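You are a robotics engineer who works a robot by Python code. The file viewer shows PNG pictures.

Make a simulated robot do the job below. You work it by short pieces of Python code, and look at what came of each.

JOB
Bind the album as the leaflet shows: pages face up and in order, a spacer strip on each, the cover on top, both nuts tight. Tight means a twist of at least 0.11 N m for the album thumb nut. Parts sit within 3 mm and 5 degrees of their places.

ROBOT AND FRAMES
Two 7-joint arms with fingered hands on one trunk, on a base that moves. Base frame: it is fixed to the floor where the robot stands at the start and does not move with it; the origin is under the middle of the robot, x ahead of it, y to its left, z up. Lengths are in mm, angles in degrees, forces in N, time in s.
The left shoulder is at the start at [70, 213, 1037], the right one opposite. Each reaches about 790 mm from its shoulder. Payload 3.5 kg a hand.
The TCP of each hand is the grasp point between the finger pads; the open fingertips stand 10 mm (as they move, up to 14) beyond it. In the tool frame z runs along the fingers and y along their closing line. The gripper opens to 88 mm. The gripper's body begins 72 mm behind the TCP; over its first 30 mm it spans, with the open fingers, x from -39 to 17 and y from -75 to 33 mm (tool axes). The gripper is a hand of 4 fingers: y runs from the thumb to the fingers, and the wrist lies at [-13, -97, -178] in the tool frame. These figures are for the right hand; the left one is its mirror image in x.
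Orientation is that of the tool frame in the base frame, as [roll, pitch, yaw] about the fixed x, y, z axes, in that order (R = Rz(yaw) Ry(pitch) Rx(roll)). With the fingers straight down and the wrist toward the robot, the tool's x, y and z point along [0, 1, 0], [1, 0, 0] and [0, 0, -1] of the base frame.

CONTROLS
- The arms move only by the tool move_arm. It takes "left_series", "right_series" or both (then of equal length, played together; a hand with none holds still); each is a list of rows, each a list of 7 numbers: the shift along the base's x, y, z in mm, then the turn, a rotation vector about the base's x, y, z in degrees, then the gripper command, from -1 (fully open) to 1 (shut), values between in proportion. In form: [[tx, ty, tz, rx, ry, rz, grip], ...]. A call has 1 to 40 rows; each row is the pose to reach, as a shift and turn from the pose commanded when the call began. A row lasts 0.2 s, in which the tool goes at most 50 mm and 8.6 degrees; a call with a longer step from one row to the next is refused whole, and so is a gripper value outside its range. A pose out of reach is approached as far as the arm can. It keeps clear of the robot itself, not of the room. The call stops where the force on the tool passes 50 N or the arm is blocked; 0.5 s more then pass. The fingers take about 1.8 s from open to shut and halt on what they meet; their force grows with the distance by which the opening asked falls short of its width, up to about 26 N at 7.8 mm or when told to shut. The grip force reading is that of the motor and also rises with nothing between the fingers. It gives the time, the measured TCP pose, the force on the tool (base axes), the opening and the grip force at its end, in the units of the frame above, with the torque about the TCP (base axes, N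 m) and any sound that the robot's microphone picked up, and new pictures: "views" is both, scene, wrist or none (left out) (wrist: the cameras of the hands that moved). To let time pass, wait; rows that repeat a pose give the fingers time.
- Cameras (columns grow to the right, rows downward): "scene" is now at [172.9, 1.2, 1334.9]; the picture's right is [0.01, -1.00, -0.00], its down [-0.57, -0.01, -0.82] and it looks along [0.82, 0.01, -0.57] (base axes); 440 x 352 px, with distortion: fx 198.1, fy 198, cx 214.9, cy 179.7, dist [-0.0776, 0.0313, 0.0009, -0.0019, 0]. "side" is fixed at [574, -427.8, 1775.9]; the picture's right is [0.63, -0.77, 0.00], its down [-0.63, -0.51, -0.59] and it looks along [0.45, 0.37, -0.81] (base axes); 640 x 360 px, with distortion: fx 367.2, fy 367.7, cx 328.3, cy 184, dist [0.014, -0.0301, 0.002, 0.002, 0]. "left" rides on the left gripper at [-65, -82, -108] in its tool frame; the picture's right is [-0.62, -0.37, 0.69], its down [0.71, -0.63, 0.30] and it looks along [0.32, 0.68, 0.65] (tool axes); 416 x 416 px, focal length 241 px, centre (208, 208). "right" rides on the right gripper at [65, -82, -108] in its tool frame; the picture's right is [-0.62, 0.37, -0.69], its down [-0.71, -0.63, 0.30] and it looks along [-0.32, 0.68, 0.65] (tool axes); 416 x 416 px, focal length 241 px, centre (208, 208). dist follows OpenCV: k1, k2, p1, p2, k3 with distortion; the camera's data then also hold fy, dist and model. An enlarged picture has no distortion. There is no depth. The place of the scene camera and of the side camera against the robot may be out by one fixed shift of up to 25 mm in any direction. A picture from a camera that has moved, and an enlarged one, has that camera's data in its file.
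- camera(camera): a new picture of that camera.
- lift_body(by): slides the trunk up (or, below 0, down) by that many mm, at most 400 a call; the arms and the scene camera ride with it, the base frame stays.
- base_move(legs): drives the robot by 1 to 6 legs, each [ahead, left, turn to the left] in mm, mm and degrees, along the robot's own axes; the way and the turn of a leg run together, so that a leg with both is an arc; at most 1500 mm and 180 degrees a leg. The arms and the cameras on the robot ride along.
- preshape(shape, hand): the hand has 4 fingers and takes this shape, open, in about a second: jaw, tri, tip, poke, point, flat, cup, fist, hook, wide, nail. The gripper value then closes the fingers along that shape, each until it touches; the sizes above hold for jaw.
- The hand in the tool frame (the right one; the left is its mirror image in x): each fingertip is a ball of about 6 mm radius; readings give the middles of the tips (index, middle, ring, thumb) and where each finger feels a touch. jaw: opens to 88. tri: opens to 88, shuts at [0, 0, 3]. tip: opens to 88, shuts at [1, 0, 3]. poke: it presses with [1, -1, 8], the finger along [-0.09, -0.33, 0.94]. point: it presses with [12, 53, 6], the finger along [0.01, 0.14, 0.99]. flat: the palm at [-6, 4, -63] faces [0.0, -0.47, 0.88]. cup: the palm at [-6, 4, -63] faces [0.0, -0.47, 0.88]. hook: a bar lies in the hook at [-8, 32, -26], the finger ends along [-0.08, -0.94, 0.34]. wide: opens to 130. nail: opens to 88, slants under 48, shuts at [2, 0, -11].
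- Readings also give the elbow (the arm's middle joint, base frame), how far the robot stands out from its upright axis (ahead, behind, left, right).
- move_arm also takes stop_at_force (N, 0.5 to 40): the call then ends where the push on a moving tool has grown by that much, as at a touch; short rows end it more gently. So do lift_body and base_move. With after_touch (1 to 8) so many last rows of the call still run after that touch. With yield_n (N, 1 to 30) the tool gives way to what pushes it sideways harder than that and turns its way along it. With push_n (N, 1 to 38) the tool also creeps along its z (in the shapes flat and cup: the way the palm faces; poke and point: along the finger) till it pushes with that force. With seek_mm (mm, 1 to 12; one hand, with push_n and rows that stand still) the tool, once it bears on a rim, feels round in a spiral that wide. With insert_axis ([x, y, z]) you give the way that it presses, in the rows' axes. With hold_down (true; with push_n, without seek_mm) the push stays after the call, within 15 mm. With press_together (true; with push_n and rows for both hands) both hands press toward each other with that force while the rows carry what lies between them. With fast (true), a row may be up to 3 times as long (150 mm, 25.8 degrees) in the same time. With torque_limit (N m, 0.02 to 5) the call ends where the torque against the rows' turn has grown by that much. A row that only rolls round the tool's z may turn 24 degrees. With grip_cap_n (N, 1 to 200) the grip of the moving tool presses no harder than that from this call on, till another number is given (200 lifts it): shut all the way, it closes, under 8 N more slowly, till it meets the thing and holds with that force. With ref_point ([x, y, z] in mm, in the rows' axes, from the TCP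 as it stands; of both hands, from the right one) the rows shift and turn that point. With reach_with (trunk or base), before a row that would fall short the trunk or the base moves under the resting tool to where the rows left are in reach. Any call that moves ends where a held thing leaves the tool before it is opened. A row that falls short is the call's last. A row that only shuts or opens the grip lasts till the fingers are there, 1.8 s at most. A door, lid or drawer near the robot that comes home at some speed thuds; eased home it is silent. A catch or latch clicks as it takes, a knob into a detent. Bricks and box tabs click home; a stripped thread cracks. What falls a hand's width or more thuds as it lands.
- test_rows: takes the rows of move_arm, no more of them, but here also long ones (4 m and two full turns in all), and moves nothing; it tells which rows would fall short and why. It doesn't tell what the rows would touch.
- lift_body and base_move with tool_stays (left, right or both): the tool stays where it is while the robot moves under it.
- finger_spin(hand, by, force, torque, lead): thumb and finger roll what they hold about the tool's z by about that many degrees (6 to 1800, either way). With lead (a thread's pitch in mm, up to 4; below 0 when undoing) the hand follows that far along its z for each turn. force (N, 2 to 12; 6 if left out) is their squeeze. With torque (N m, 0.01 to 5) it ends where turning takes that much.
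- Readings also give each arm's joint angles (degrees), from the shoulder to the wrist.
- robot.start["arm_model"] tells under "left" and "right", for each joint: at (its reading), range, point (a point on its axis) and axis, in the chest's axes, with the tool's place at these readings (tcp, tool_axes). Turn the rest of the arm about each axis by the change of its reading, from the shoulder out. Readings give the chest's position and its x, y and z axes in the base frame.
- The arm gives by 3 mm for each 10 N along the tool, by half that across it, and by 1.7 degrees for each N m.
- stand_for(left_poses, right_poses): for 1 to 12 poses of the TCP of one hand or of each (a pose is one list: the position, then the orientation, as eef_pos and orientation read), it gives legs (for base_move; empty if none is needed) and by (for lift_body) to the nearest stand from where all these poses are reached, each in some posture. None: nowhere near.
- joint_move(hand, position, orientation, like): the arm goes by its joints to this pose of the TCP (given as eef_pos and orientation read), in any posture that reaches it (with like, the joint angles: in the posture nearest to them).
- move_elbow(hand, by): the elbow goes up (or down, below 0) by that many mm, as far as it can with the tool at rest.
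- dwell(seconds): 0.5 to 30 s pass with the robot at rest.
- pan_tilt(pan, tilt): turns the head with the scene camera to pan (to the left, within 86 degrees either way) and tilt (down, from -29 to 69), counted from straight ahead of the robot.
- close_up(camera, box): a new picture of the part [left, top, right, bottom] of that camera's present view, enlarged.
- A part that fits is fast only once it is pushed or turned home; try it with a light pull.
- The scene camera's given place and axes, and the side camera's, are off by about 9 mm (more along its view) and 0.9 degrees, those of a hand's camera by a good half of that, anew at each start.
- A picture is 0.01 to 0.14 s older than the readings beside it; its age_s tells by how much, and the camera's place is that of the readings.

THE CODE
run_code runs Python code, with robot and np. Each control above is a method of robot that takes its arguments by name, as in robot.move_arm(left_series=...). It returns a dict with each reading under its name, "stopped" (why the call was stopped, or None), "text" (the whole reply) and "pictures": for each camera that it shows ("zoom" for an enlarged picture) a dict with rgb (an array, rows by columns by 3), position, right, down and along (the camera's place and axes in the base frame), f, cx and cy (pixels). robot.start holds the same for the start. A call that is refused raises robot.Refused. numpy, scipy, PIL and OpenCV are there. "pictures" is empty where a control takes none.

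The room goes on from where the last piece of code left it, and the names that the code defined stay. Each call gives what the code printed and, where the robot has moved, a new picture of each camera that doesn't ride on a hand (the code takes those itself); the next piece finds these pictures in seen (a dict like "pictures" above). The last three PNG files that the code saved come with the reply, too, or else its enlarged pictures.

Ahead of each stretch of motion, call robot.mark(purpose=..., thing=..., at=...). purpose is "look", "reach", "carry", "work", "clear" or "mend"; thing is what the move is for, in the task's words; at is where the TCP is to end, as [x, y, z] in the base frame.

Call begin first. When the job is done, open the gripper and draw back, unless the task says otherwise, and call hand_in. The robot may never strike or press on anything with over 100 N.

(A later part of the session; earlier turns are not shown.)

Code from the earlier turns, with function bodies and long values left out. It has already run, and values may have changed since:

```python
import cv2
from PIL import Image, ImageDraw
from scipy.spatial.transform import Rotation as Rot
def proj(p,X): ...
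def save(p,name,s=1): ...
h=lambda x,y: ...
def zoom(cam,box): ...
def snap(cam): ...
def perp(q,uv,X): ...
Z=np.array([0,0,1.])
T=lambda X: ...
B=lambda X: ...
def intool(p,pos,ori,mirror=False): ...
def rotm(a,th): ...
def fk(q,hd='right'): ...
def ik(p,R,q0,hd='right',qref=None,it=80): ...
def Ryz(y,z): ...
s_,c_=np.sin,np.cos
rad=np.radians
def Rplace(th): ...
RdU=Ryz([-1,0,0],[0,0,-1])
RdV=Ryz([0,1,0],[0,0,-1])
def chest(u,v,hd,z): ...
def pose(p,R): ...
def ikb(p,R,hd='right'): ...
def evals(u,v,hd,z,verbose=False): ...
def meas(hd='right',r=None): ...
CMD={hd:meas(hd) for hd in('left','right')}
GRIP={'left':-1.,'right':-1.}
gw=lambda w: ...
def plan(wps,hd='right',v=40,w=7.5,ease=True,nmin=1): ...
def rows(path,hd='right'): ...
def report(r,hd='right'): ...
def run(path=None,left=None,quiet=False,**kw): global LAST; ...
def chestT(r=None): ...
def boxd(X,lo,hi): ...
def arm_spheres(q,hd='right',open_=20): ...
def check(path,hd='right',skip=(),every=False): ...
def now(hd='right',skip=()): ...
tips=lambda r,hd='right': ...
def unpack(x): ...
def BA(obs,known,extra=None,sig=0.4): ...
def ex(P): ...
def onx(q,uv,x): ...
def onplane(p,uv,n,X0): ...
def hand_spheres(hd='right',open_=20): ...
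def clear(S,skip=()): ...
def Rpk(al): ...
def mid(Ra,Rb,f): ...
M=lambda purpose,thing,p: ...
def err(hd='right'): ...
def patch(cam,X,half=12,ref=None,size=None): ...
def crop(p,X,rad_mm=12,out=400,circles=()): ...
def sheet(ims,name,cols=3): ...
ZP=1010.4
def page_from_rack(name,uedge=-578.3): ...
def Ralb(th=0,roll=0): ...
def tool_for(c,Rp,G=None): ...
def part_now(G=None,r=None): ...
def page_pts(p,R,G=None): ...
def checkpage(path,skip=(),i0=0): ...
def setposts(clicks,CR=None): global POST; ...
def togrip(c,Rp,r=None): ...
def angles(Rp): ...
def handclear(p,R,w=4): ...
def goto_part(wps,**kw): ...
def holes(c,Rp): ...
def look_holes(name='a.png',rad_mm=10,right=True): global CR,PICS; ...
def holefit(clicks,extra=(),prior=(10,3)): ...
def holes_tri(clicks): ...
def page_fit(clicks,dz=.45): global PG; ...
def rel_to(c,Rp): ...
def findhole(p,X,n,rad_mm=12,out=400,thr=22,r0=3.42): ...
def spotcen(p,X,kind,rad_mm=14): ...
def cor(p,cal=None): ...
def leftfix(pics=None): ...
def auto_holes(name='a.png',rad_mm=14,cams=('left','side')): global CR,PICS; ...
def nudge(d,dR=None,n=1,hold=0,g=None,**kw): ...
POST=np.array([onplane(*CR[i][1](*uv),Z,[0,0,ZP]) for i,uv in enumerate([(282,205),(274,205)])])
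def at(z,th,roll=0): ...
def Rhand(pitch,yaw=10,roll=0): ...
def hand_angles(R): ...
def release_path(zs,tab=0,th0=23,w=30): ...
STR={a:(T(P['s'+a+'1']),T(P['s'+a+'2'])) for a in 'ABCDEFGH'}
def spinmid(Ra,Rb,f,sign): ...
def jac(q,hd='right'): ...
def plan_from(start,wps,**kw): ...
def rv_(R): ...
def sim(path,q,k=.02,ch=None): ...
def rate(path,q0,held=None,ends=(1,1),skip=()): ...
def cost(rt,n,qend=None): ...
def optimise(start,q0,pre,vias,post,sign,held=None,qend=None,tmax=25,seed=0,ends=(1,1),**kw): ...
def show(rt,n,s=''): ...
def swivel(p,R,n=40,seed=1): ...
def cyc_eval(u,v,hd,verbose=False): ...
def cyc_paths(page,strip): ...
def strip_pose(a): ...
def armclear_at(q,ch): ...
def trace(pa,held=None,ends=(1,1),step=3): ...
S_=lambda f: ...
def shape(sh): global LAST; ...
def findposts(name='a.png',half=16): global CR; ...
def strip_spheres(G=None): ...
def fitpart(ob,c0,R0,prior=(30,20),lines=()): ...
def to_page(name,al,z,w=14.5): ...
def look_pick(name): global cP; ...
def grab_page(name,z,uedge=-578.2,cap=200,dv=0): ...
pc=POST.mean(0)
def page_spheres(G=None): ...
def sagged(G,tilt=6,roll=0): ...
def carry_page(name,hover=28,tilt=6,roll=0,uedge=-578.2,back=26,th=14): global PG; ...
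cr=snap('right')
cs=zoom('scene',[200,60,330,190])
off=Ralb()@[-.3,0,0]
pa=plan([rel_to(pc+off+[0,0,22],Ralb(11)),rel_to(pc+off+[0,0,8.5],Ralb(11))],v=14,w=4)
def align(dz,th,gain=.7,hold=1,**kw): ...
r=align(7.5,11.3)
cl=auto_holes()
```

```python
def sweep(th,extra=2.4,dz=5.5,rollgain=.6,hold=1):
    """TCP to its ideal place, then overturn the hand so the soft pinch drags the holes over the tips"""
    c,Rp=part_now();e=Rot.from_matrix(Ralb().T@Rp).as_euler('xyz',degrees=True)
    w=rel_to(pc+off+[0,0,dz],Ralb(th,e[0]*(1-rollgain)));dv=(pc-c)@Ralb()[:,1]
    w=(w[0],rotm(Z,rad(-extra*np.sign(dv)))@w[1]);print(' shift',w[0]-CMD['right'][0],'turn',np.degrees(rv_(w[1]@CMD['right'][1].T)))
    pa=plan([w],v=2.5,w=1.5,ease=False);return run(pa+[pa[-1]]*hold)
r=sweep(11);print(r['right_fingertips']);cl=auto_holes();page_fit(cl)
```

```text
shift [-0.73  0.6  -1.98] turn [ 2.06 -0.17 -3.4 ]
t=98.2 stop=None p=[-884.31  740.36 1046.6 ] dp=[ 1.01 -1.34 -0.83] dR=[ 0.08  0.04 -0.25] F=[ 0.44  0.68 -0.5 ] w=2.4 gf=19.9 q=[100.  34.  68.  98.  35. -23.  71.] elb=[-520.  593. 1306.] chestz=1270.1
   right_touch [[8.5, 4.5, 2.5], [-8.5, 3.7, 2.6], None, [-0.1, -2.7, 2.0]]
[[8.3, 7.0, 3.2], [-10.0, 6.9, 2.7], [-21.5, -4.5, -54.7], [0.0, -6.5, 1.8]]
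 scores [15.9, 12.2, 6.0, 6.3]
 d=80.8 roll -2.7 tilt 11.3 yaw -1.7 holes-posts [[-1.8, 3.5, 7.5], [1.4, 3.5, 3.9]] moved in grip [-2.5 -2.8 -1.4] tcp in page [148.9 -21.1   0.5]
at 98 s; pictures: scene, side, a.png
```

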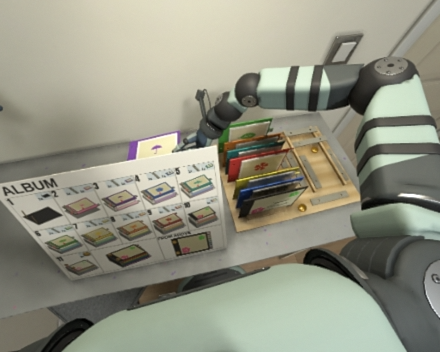

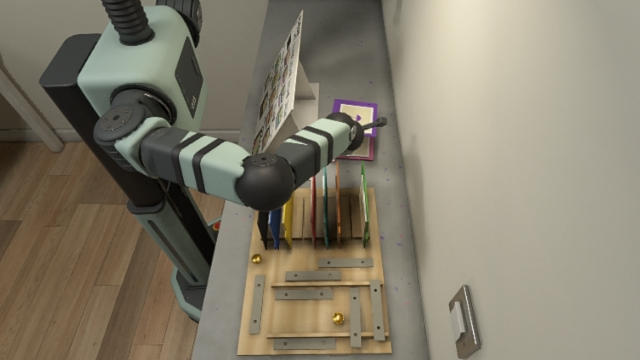

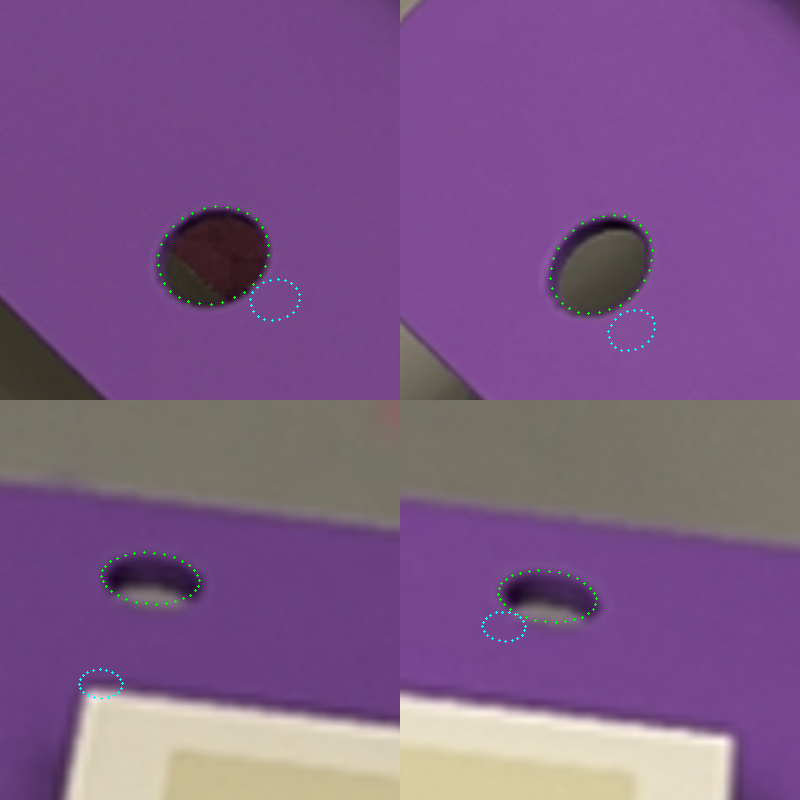

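```python
def drop_on(th,extra=.4,down=9,rollgain=.5,dz0=None):
    c,Rp=part_now();e=Rot.from_matrix(Ralb().T@Rp).as_euler('xyz',degrees=True);dz0=c[2]-ZP if dz0 is None else dz0
    w=rel_to(pc+off+[0,0,dz0],Ralb(th,e[0]*(1-rollgain)));dv=(pc-c)@Ralb()[:,1]
    w=(w[0],rotm(Z,rad(-extra*np.sign(dv)))@w[1]);print(' shift',w[0]-CMD['right'][0],'turn',np.degrees(rv_(w[1]@CMD['right'][1].T)))
    g=GRIP['right'];p0,R0=CMD['right']
    pa=[((p0+w[0])/2,mid(R0,w[1],.5),g),w+(g,)]+[(w[0]-[0,0,down*f],w[1],g) for f in(.25,.6,1,1)];return run(pa)
r=drop_on(11.3);print(r['right_fingertips']);cl=auto_holes();page_fit(cl)
```

```text
shift [ 1.07  0.77 -0.37] turn [ 1.29 -0.19  2.39]
t=99.7 stop=None p=[-883.66  741.9  1035.7 ] dp=[ 0.59 -0.57 -2.35] dR=[-0.01  0.14 -0.03] F=[-0.52  0.31  0.2 ] w=2.7 gf=19.5 q=[100.  33.  66.  96.  34. -24.  68.] elb=[-523.  598. 1303.] chestz=1270.1
   right_touch [[7.8, 4.0, 2.5], [-10.5, 2.7, 3.3], None, [-0.5, -3.1, 1.8]]
[[8.1, 7.0, 3.6], [-10.0, 6.9, 2.7], [-21.5, -4.5, -54.7], [0.0, -6.5, 1.8]]
 scores [13.9, 9.5, 4.6, 5.2]
 d=80.3 roll 0.5 tilt 8.3 yaw -1.7 holes-posts [[-1.1, 4.8, 3.3], [1.2, 4.4, 4.0]] moved in grip [1.2 5.4 8.3] tcp in page [147.7 -20.6   0.5]
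at 100 s; pictures: scene, side, a.png
```

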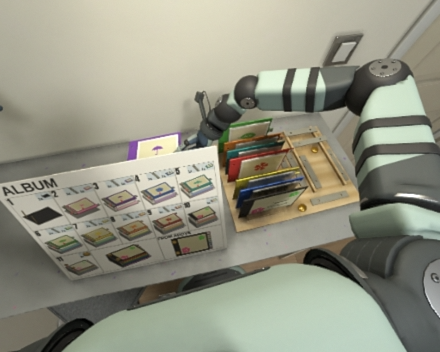

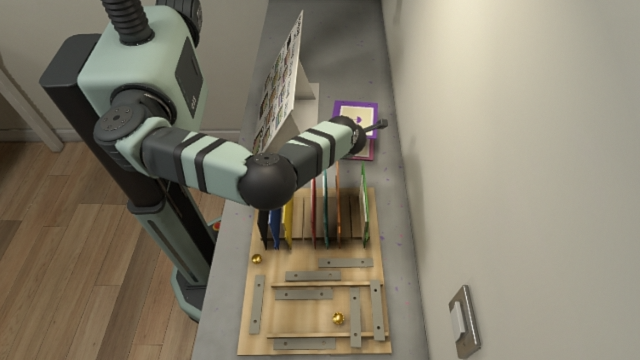

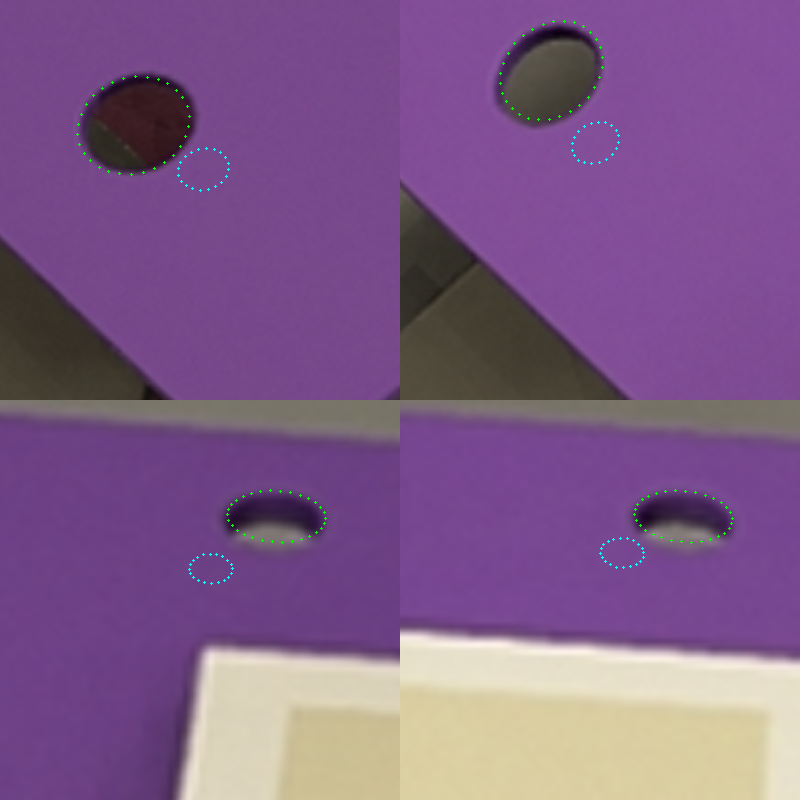

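```python
def overlay(p,name,s=2):
    im=cv2.resize(np.array(p['rgb']),None,fx=s,fy=s,interpolation=cv2.INTER_CUBIC);q=cor(p);A=Ralb()
    for X in [np.r_[pc[:2],942.3]+A@[x,y,0] for x in(-11,159) for y in(-65,65)]+[np.r_[Y[:2],z] for Y in POST for z in(960,985,ZP)]:
        uv=(proj(q,B(X))[0]+.5)*s-.5;cv2.drawMarker(im,(int(uv[0]),int(uv[1])),(0,255,255),cv2.MARKER_CROSS,10,1)
    Image.fromarray(im).save(name)
a=zoom('left',[285,105,385,205]);a['fix']=leftfix();overlay(a,'a.png');overlay(zoom('side',[300,85,407,165]),'b.png')
```

```text
at 100 s; pictures: a.png, b.png
```

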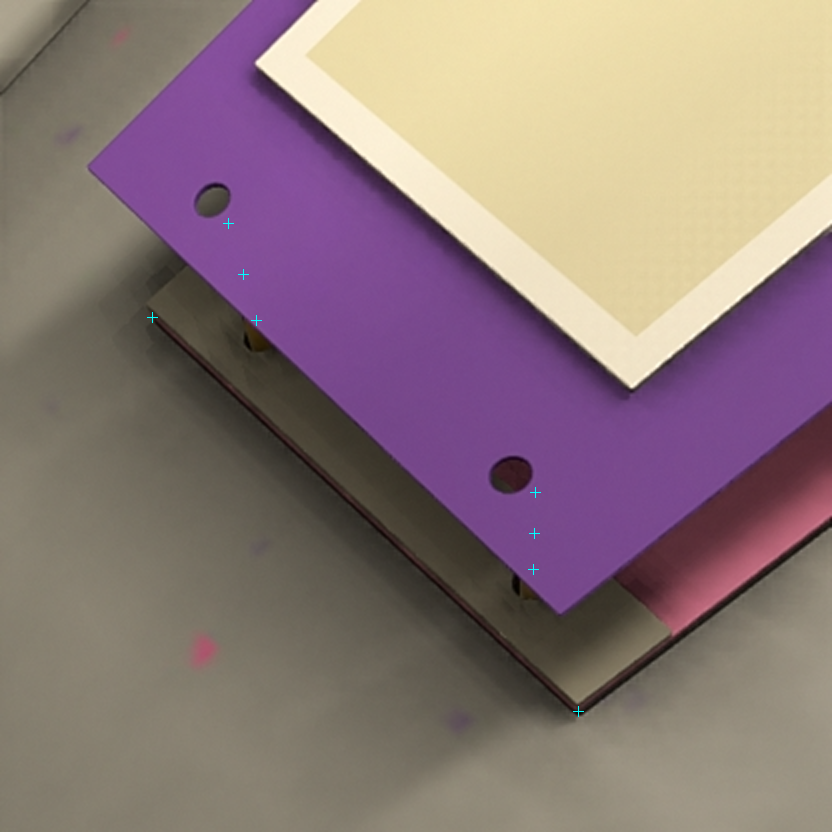

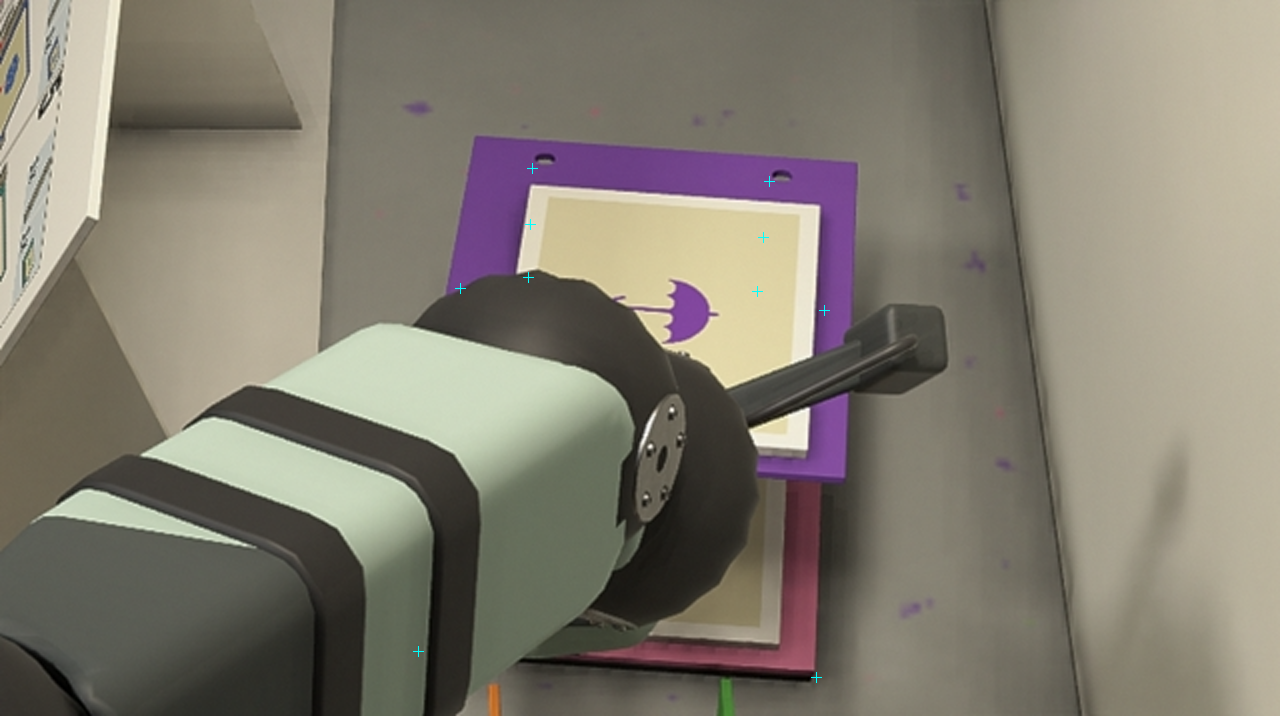

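```python
def sweep(th=None,extra=2.4,hold=1,w_=1.0):
    c,Rp=part_now();e=Rot.from_matrix(Ralb().T@Rp).as_euler('xyz',degrees=True);th=-e[1] if th is None else th
    w=rel_to(pc+off+[0,0,c[2]-ZP],Ralb(th,e[0]));dv=(pc-c)@Ralb()[:,1]
    w=(w[0],rotm(Z,rad(-extra*np.sign(dv)))@w[1]);print(' shift',w[0]-CMD['right'][0],'turn',np.degrees(rv_(w[1]@CMD['right'][1].T)))
    pa=plan([w],v=2,w=w_,ease=False);return run(pa+[pa[-1]]*hold)
r=sweep(extra=2.5);print(r['right_fingertips']);cl=auto_holes();page_fit(cl)
```

```text
shift [ 0.74 -0.34  0.  ] turn [0.  0.  4.2]
t=101.4 stop=None p=[-882.93  740.9  1036.9 ] dp=[ 0.57 -1.23 -1.15] dR=[ 0.08  0.16 -0.02] F=[-0.24  0.33 -0.3 ] w=1.8 gf=19.9 q=[100.  31.  65.  93.  34. -28.  64.] elb=[-531.  597. 1306.] chestz=1270.1
   right_touch [[7.4, 2.5, 3.6], [-6.0, 2.4, 3.2], None, [-0.3, -4.0, 2.5]]
[[7.0, 8.0, 2.9], [-5.3, 6.8, 2.7], [-21.5, -4.5, -54.7], [0.0, -6.5, 1.8]]
 scores [8.0, 16.2, 2.5, 7.6]
 d=80.6 roll 5.3 tilt 11.5 yaw 0.7 holes-posts [[0.8, -0.7, -5.1], [-1.8, -0.6, 2.2]] moved in grip [ 1.2  6.2 -6.4] tcp in page [148.6 -22.5   0.5]
at 101 s; pictures: scene, side, a.png
```

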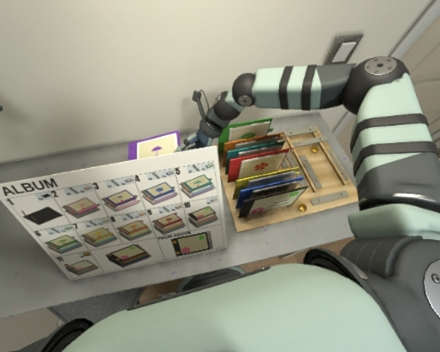

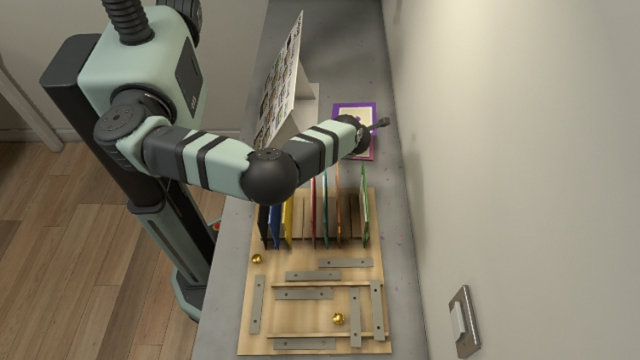

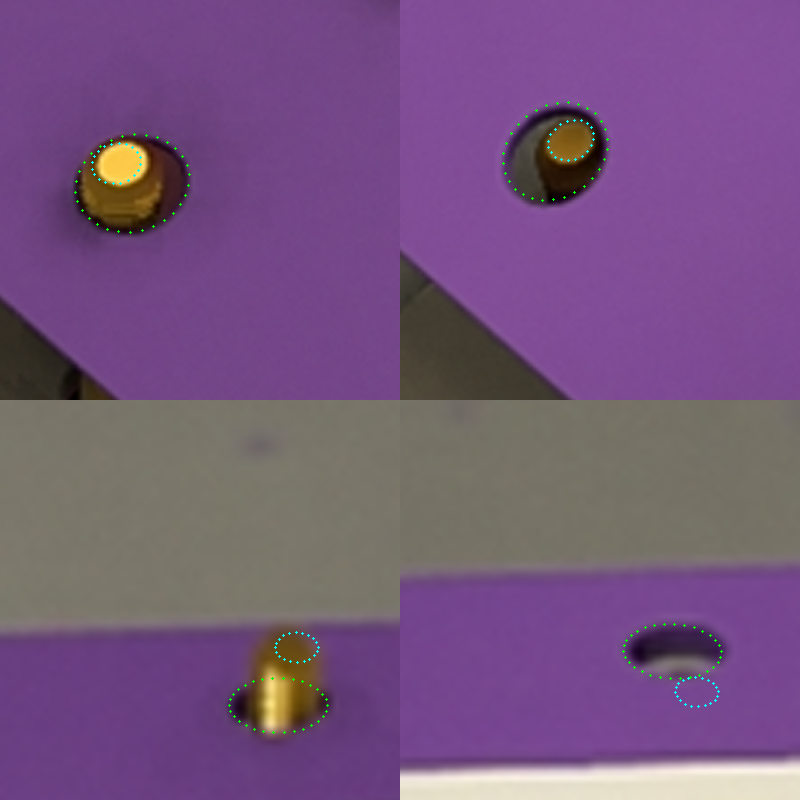

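```python
w=rel_to(pc+off+[0.2,0,-3],Ralb(11.5,1)@rotm(Z,rad(-.6)));w=(w[0],rotm(Z,rad(-2))@w[1]);print(w[0]-CMD['right'][0])
pa=plan([w],v=2.5,w=1.8,ease=False);r=run(pa+[pa[-1]]);cl=auto_holes();page_fit(cl)
```

```text
[-0.82 -2.71  0.14]
t=102.9 stop=None p=[-884.38  738.72 1036.7 ] dp=[-0.07 -0.7  -1.5 ] dR=[ 0.14 -0.08 -0.06] F=[-0.19  0.55 -1.1 ] w=2.4 gf=20.4 q=[ 99.  32.  66.  94.  35. -28.  69.] elb=[-526.  595. 1304.] chestz=1270.1
   right_touch [[5.6, 3.5, 3.6], [-5.8, 2.8, 3.9], None, [-0.5, -3.9, 1.6]]
 scores [4.7, 2.3, 2.4, 2.1]
 d=85.2 roll 9.0 tilt 9.1 yaw -12.3 holes-posts [[-0.0, -1.6, -3.8], [16.1, -0.9, 9.3]] moved in grip [ 7.2 -6.8  6.6] tcp in page [140.3   6.6   0.5]
at 103 s; pictures: scene, side, a.png
```

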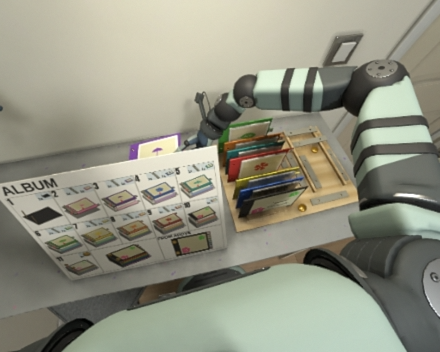

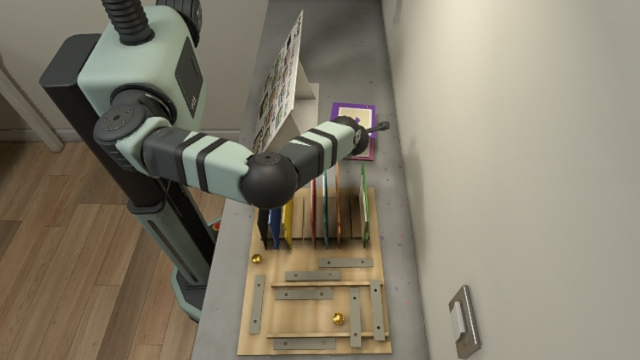

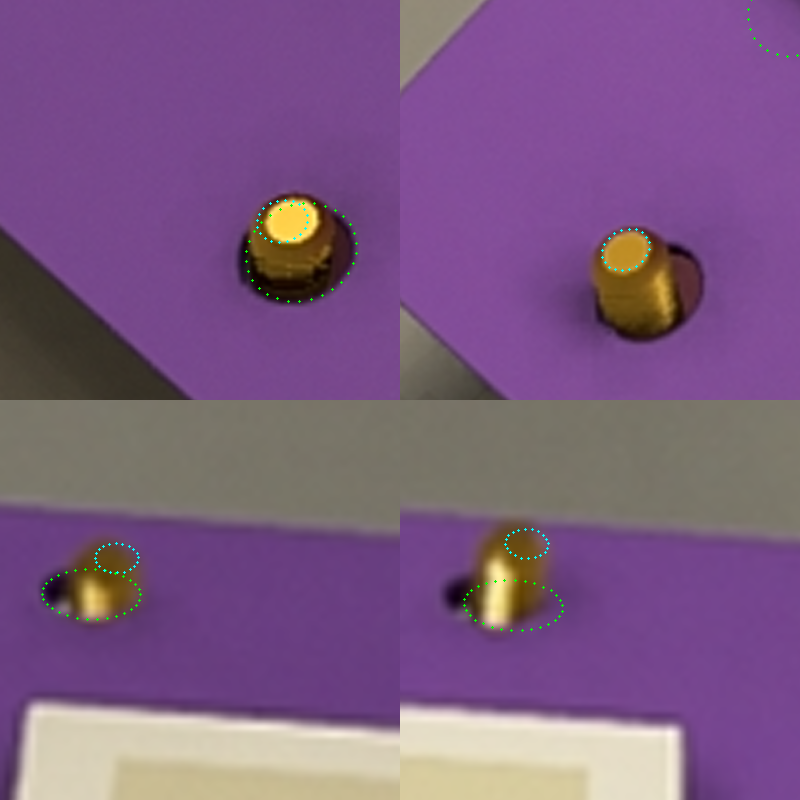

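```python
page_fit([(295,255),(249,290),(92,197),(92,200)])
def down_and_release(zs,tab=0,th0=19,w=30):
    c,Rp=part_now();e=Rot.from_matrix(Ralb().T@Rp).as_euler('xyz',degrees=True);t0=-e[1];z1=zs+3.5+11*s_(rad(th0))
    ws=[at(c[2]+(z1-c[2])*f,t0+(th0-t0)*min(1,f*1.3),e[0]*(1-f)*.5) for f in((.35,.7,1) if c[2]-z1>25 else (1,))]
    seat=ws[-1];pit,yaw,roll=hand_angles(seat[1]);print('hand',pit,yaw,roll)
    F=np.array([0,w/2+6,3]);A=Ralb();pcz=np.r_[POST.mean(0)[:2],0];e_=err()
    f0=A.T@(seat[0]+e_+seat[1]@F-pcz);print('F0',f0)
    def wp(a,z,pitch,k):
        R=Rhand(max(pitch,pit),yaw,roll*k);return (pcz+A@[a,f0[1],z]-R@F-e_,R,gw(w))
    p1=plan(ws,v=12,w=2.5);p1+=[(seat[0],seat[1],gw(w))]
    keep=CMD['right'],GRIP['right'];CMD['right']=seat;GRIP['right']=gw(w)
    p2=plan([wp(147,min(f0[2]-4,zs+25),28,.6),wp(151,zs+13.5,35,.2),wp(160+tab*.5,zs+12,38,0),wp(172+tab,zs+13,40,0),wp(174+tab,zs+45,44,0)],v=11,w=5)
    CMD['right'],GRIP['right']=keep
    trace(p1+p2,ends=(0,0),step=0);print([round(handclear(p,R,(1-g)*44)['rack']) for p,R,g in p1+p2])
    return p1,p2
p1,p2=down_and_release(948.3,tab=12)
```

```text
d=80.6 roll -0.7 tilt 11.8 yaw -0.1 holes-posts [[-0.3, -1.4, -4.3], [0.1, -1.2, -5.3]] moved in grip [-8.1 -0.  -7.6] tcp in page [147.9 -22.1   0.5]
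hand 20.007852760690408 13.519867835429924 -4.313002478572132
F0 [143.97 -22.63 983.29]
 18 rows; margin 31.0 err 0 step 3 {'wall': 65, 'leaf': 54, 'rib': 49, 'rack': 16, 'board': 36, 'table': 16, 'switch': 259} end q [111.  16.  57.  94.  53. -21.  74.]
  test: every row is in reach
[18, 19, 21, 21, 18, 16, 16, 19, 25, 30, 34, 28, 20, 16, 21, 23, 24, 25]
at 103 s; pictures: scene, side
```

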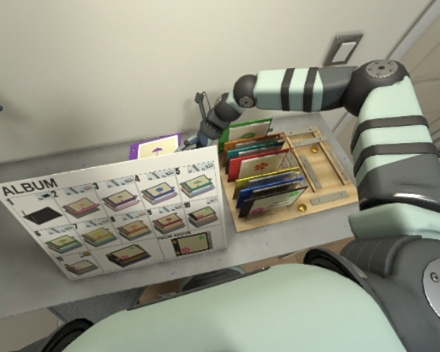

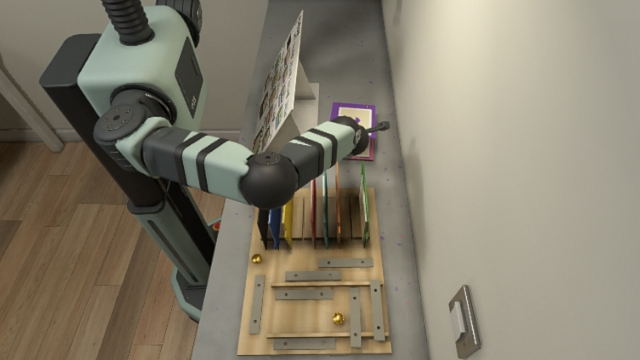

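```python
r=run(p1);M('clear','purple page 7',p2[-1][0]);r=run(p2);now()
def look_album():
    a=zoom('left',[290,70,416,200]);a['fix']=leftfix();save(a,'b.png',2);save(snap('right'),'a.png',2)
look_album();cB=zoom('side',[225,250,405,358]);save(cB,'c.png',2)
```

```text
t=105.7 stop=None p=[-888.11  740.04 1003.9 ] dp=[ 1.24 -1.39 -1.59] dR=[-0.14 -0.06 -0.2 ] F=[-0.82 -0.35 -1.  ] w=30.4 gf=0.0 q=[ 99.  26.  64.  90.  38. -26.  70.] elb=[-554.  608. 1304.] chestz=1270.1
t=108.2 stop=None p=[-854.32  733.09 1010.7 ] dp=[ 1.01 -1.48 -1.29] dR=[-0.11  0.09 -0.28] F=[ 0.16 -0.27  0.  ] w=31.0 gf=0.1 q=[111.  17.  59.  95.  54. -21.  75.] elb=[-598.  607. 1359.] chestz=1266.4
  clear hand {'wall': 92, 'leaf': 69, 'rib': 58, 'rack': 25, 'board': 59, 'table': 50, 'switch': 399} arm {'wall': 141, 'leaf': 55, 'rib': 91, 'rack': 94, 'board': 201, 'table': 224, 'switch': 309}
at 108 s; pictures: scene, side, b.png, a.png, c.png
```

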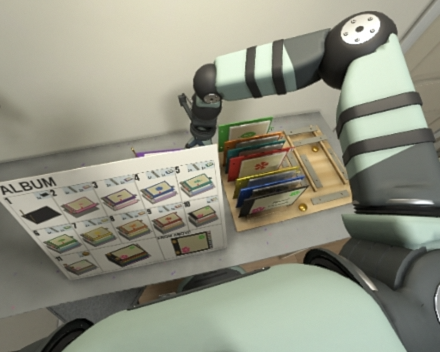

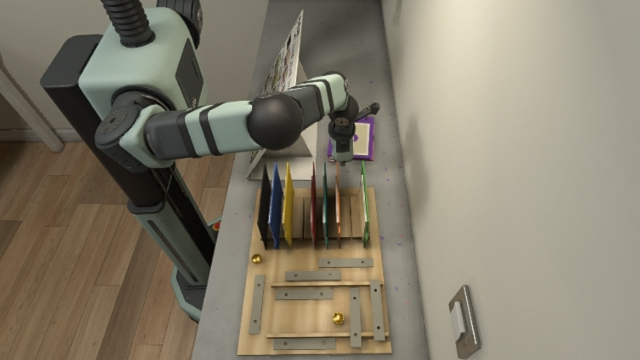

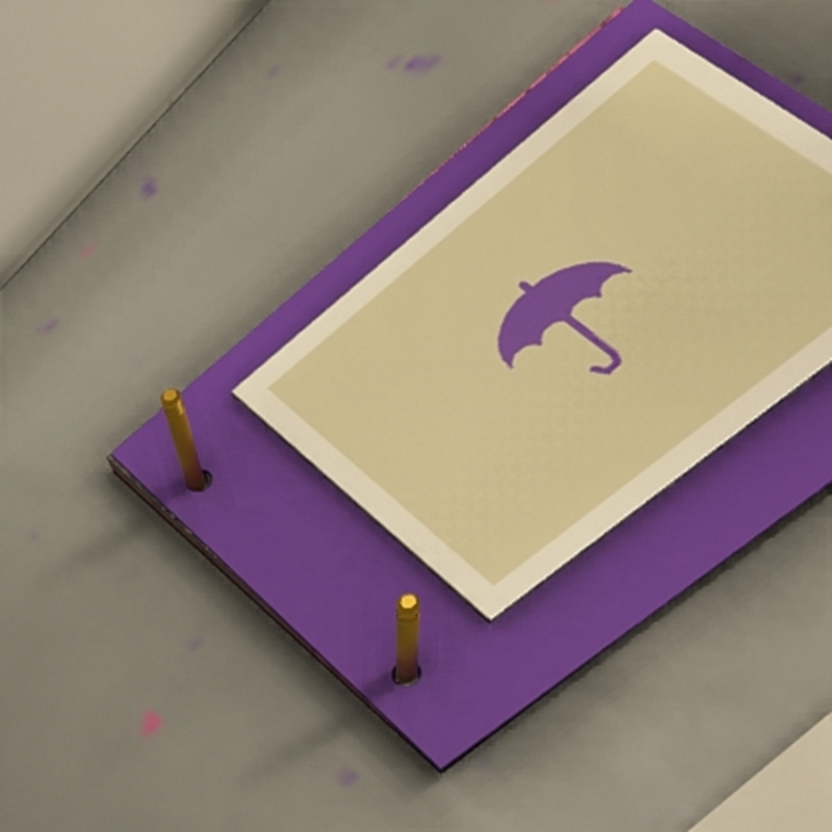

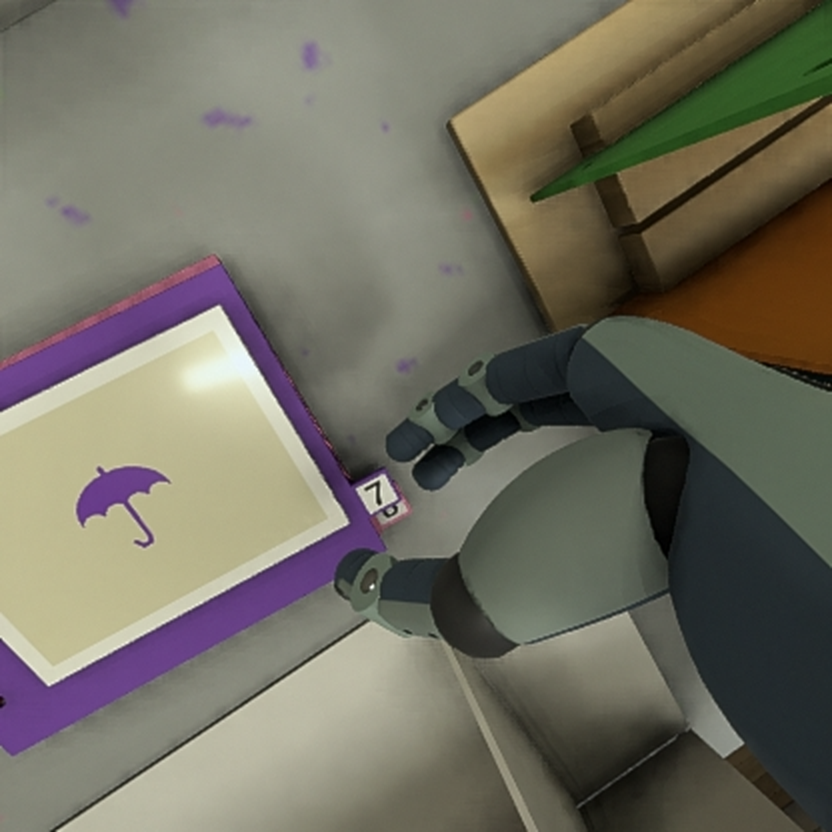

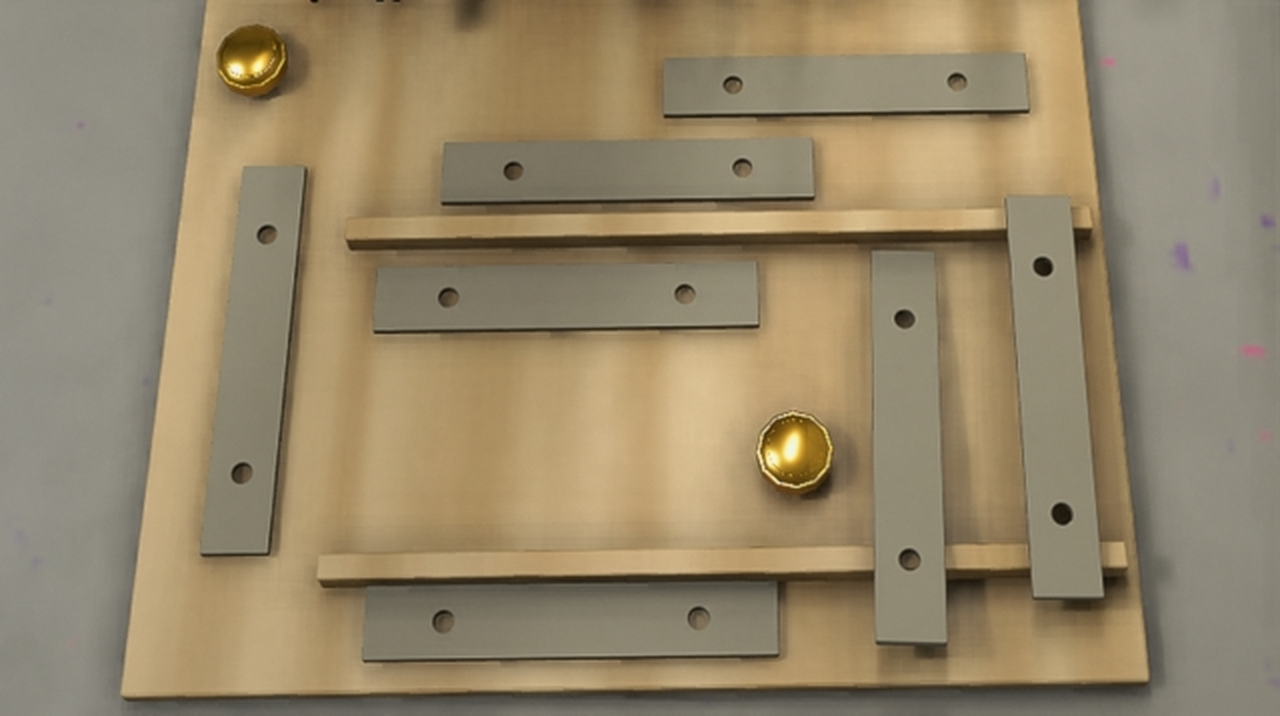

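```python
def setstrip(a,uv1,uv2,z1=951.4,z2=None,p=None):
    p=p or cB;STR[a]=(onplane(p,h(*uv1),Z,[0,0,z1]),onplane(p,h(*uv2),Z,[0,0,z2 or z1]));print(a,STR[a],np.linalg.norm(STR[a][0]-STR[a][1]).round(1))
setstrip('H',(1043,266),(1061,514),963.5);setstrip('G',(904,318),(909,559),954.8,964.3);setstrip('F',(443,621),(699,618));setstrip('A',(267,234),(241,472));setstrip('D',(448,297),(685,293));setstrip('C',(513,171),(742,167));setstrip('B',(733,84),(957,81))
print('rail2 outer top',onplane(cB,h(600,574),Z,[0,0,960.4]),'inner',onplane(cB,h(600,550),Z,[0,0,960.4]),'rail1',onplane(cB,h(600,214),Z,[0,0,960.4]),onplane(cB,h(600,234),Z,[0,0,960.4]),'board edge',onplane(cB,h(600,688),Z,[0,0,948.4]))
def to_strip(a,dz=30,w=32,dy=0,Rg=None):
    p0,R0=CMD['right'];cS,RS=strip_pose(a);cS=cS+RS[:,1]*dy;Rg=RS@RdU if Rg is None else Rg;g=gw(w);g0=GRIP['right']
    if a in'AGH':
        Rm=rotm([0,1,0],rad(30))@RdV
        ws=[(p0+[-4,0,70],R0,g0),([-803,762,1126],mid(R0,Rm,.25),g),([-660,775,1125],mid(R0,Rm,.75),g),([-515,(cS[1]+780)/2,1098],Rm,g),(cS+[0,0,dz+30],Rg,g),(cS+[0,0,dz],Rg,g)]
    else:
        S_=lambda f:spinmid(R0,Rg,f,-1)
        ws=[(p0+[-4,0,70],S_(.03),g0),([-803,762,1126],S_(.2),g),([-660,770,1125],S_(.55),g),([-520,(cS[1]+790)/2,1100],S_(.85),g),(cS+[0,0,dz+25],Rg,g),(cS+[0,0,dz],Rg,g)]
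    pa=plan(ws,v=44,w=8);trace(pa,step=0);return pa,cS,RS,Rg
pa,cS,RS,Rg=to_strip('H',dz=26)
```

```text
H (array([-469.56,  796.42,  963.5 ]), array([-389.16,  795.22,  963.5 ])) 80.4
G (array([-455.44,  749.36,  954.8 ]), array([-375.93,  746.24,  964.3 ])) 80.1
F (array([-362.24,  599.61,  951.4 ]), array([-362.18,  680.12,  951.4 ])) 80.5
A (array([-488.51,  531.64,  951.4 ]), array([-408.68,  531.17,  951.4 ])) 79.8
D (array([-465.69,  595.31,  951.4 ]), array([-466.07,  675.73,  951.4 ])) 80.4
C (array([-510.19,  615.54,  951.4 ]), array([-510.64,  695.7 ,  951.4 ])) 80.2
B (array([-541.78,  692.91,  951.4 ]), array([-541.9 ,  773.06,  951.4 ])) 80.2
rail2 outer top [-373.55  649.18  960.4 ] inner [-380.76  649.03  960.4 ] rail1 [-490.74  646.8   960.4 ] [-483.69  646.95  960.4 ] board edge [-342.74  649.24  948.4 ]
 19 rows; margin 25.0 err 0 step 15 {'wall': 65, 'leaf': 72, 'rib': 75, 'rack': 21, 'board': 33, 'table': 58, 'switch': 63} end q [128.  65.  23.  91.  25.   2. -63.]
  test: every row is in reach
at 108 s; pictures: scene, side
```

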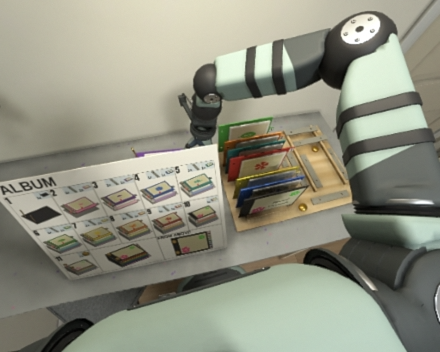

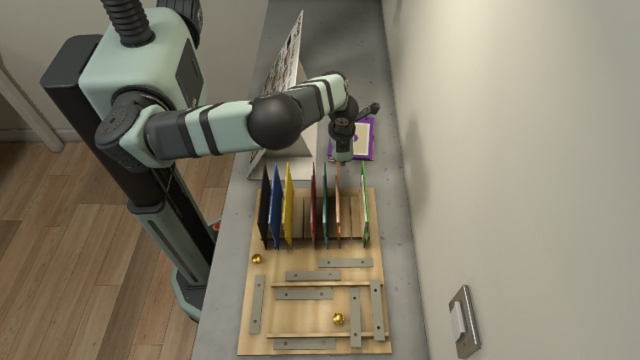

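```python
M('reach','spacer strip',cS+[0,0,2]);r=run(pa);print(r['right_fingertips'])
def look_strip(cS,RS):
    global cr,cs
    cr=zoom('right',[60,140,290,370]);cs=patch('scene',cS,ref=snap('scene'))
    for p,name in((cr,'a.png'),(cs,'b.png')):
        im=cv2.resize(np.array(p['rgb']),None,fx=2,fy=2,interpolation=cv2.INTER_CUBIC)
        for X in[(0,-40,0),(0,40,0),(11,65,0),(11,-65,0),(-11,65,0),(-11,-65,0)]:
            uv=(proj(cor(p),B(cS+RS@X))[0]+.5)*2-.5;cv2.drawMarker(im,(int(uv[0]),int(uv[1])),(0,255,255),cv2.MARKER_CROSS,10,1)
        Image.fromarray(im).save(name)
look_strip(cS,RS)
```

```text
t=112.5 stop=None p=[-428.76  794.55  984.4 ] dp=[ 0.6  -1.27 -5.1 ] dR=[-0.29  0.5   0.16] F=[0.27 0.16 0.  ] w=32.2 gf=0.1 q=[127.  67.  26.  92.  27.   2. -64.] elb=[-392.  451. 1324.] chestz=1268.0
[[6.0, 22.1, 3.7], [-6.8, 21.7, 3.0], [-20.5, -5.3, -47.2], [-0.9, -23.1, 2.1]]
at 112 s; pictures: scene, side, a.png, b.png
```

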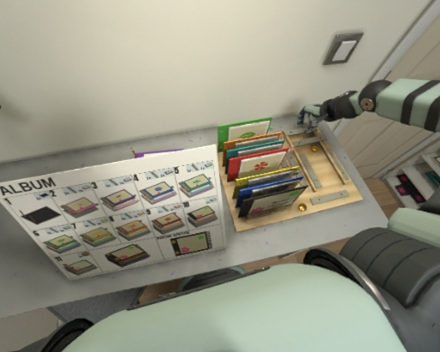

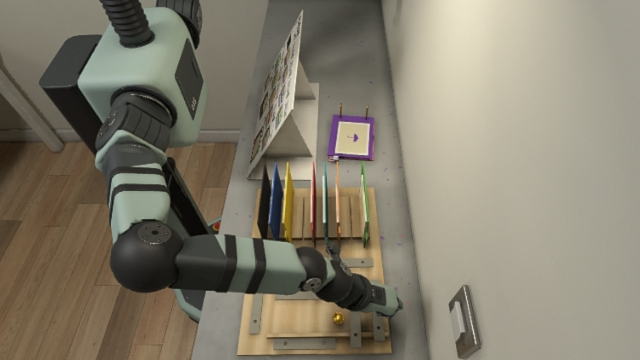

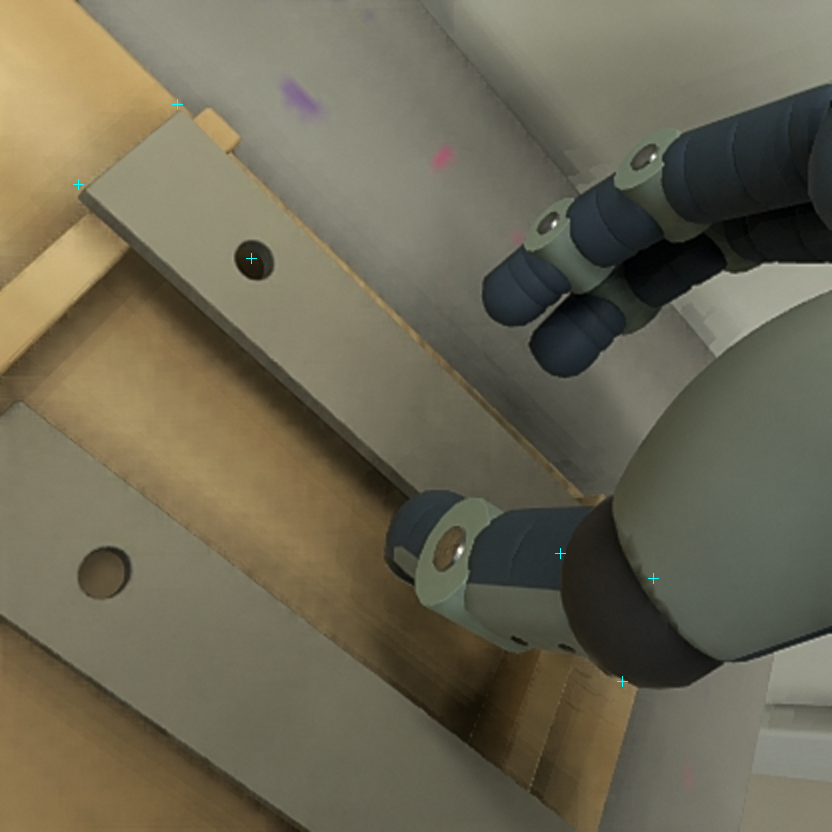

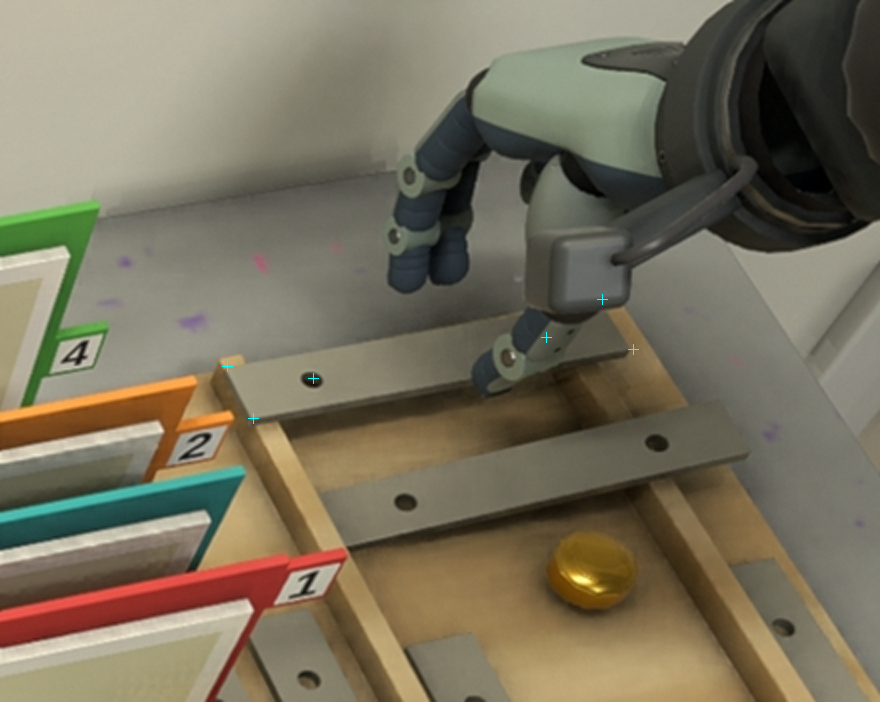

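```python
pm,Rm=meas();tg=cS+[0,0,-.7]-Rm@np.array([0,-.5,3.]);print(tg-pm)
r=run(plan([(CMD['right'][0]+tg-pm,Rg)],v=9));r=run([CMD['right']+(1.,)],grip_cap_n=8);print(r['right_fingertips'])
PG=togrip(cS,RS);print(PG[0])
M('carry','spacer strip',pc);r=nudge([0,0,14],n=2);print(r['right_fingertips']);look_strip(*part_now())
findposts('c.png',half=10)
```

```text
[ -0.57   1.79 -18.6 ]
t=114.2 stop=None p=[-429.49  797.39  968.4 ] dp=[ 0.43 -0.21 -2.5 ] dR=[-0.19  0.5   0.16] F=[-0.45  0.25 -0.9 ] w=32.2 gf=0.1 q=[123.  66.  26.  90.  23.   3. -63.] elb=[-392.  461. 1317.] chestz=1268.0
t=115.3 stop=None p=[-429.45  796.83  968.9 ] dp=[ 0.48 -0.77 -2.  ] dR=[-0.2   0.1   0.16] F=[ 0.56 -0.73  0.7 ] w=17.5 gf=7.6 q=[123.  66.  26.  90.  23.   3. -63.] elb=[-392.  461. 1317.] chestz=1268.0
   left_mean force [-0.05, 0.01, 0.13]
   right_mean force [0.21, -0.02, 0.22]
   right_touch [[7.6, 7.6, 4.9], [-7.5, 8.1, 5.1], None, [-0.2, -14.2, 5.7]]
[[6.8, 11.0, 3.2], [-6.8, 13.1, 3.0], [-20.5, -5.3, -47.2], [-0.1, -18.2, 3.1]]
[-0.11 -0.99  5.4 ]
t=116.4 stop=stopped in row 2 (right hand): the held thing left the tool; the commanded pose is now the measured one p=[-429.08  796.65  978.6 ] dp=[0. 0. 0.] dR=[0. 0. 0.] F=[ 1.18  0.31 -0.1 ] w=2.3 gf=0.1 q=[126.  66.  26.  91.  25.   3. -63.] elb=[-391.  458. 1323.] chestz=1268.0
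[[7.9, 4.3, 3.1], [-7.5, 6.8, 3.5], [-20.5, -5.3, -47.2], [0.2, -10.4, 3.2]]
at 116 s; pictures: scene, side, a.png, b.png, c.png
```

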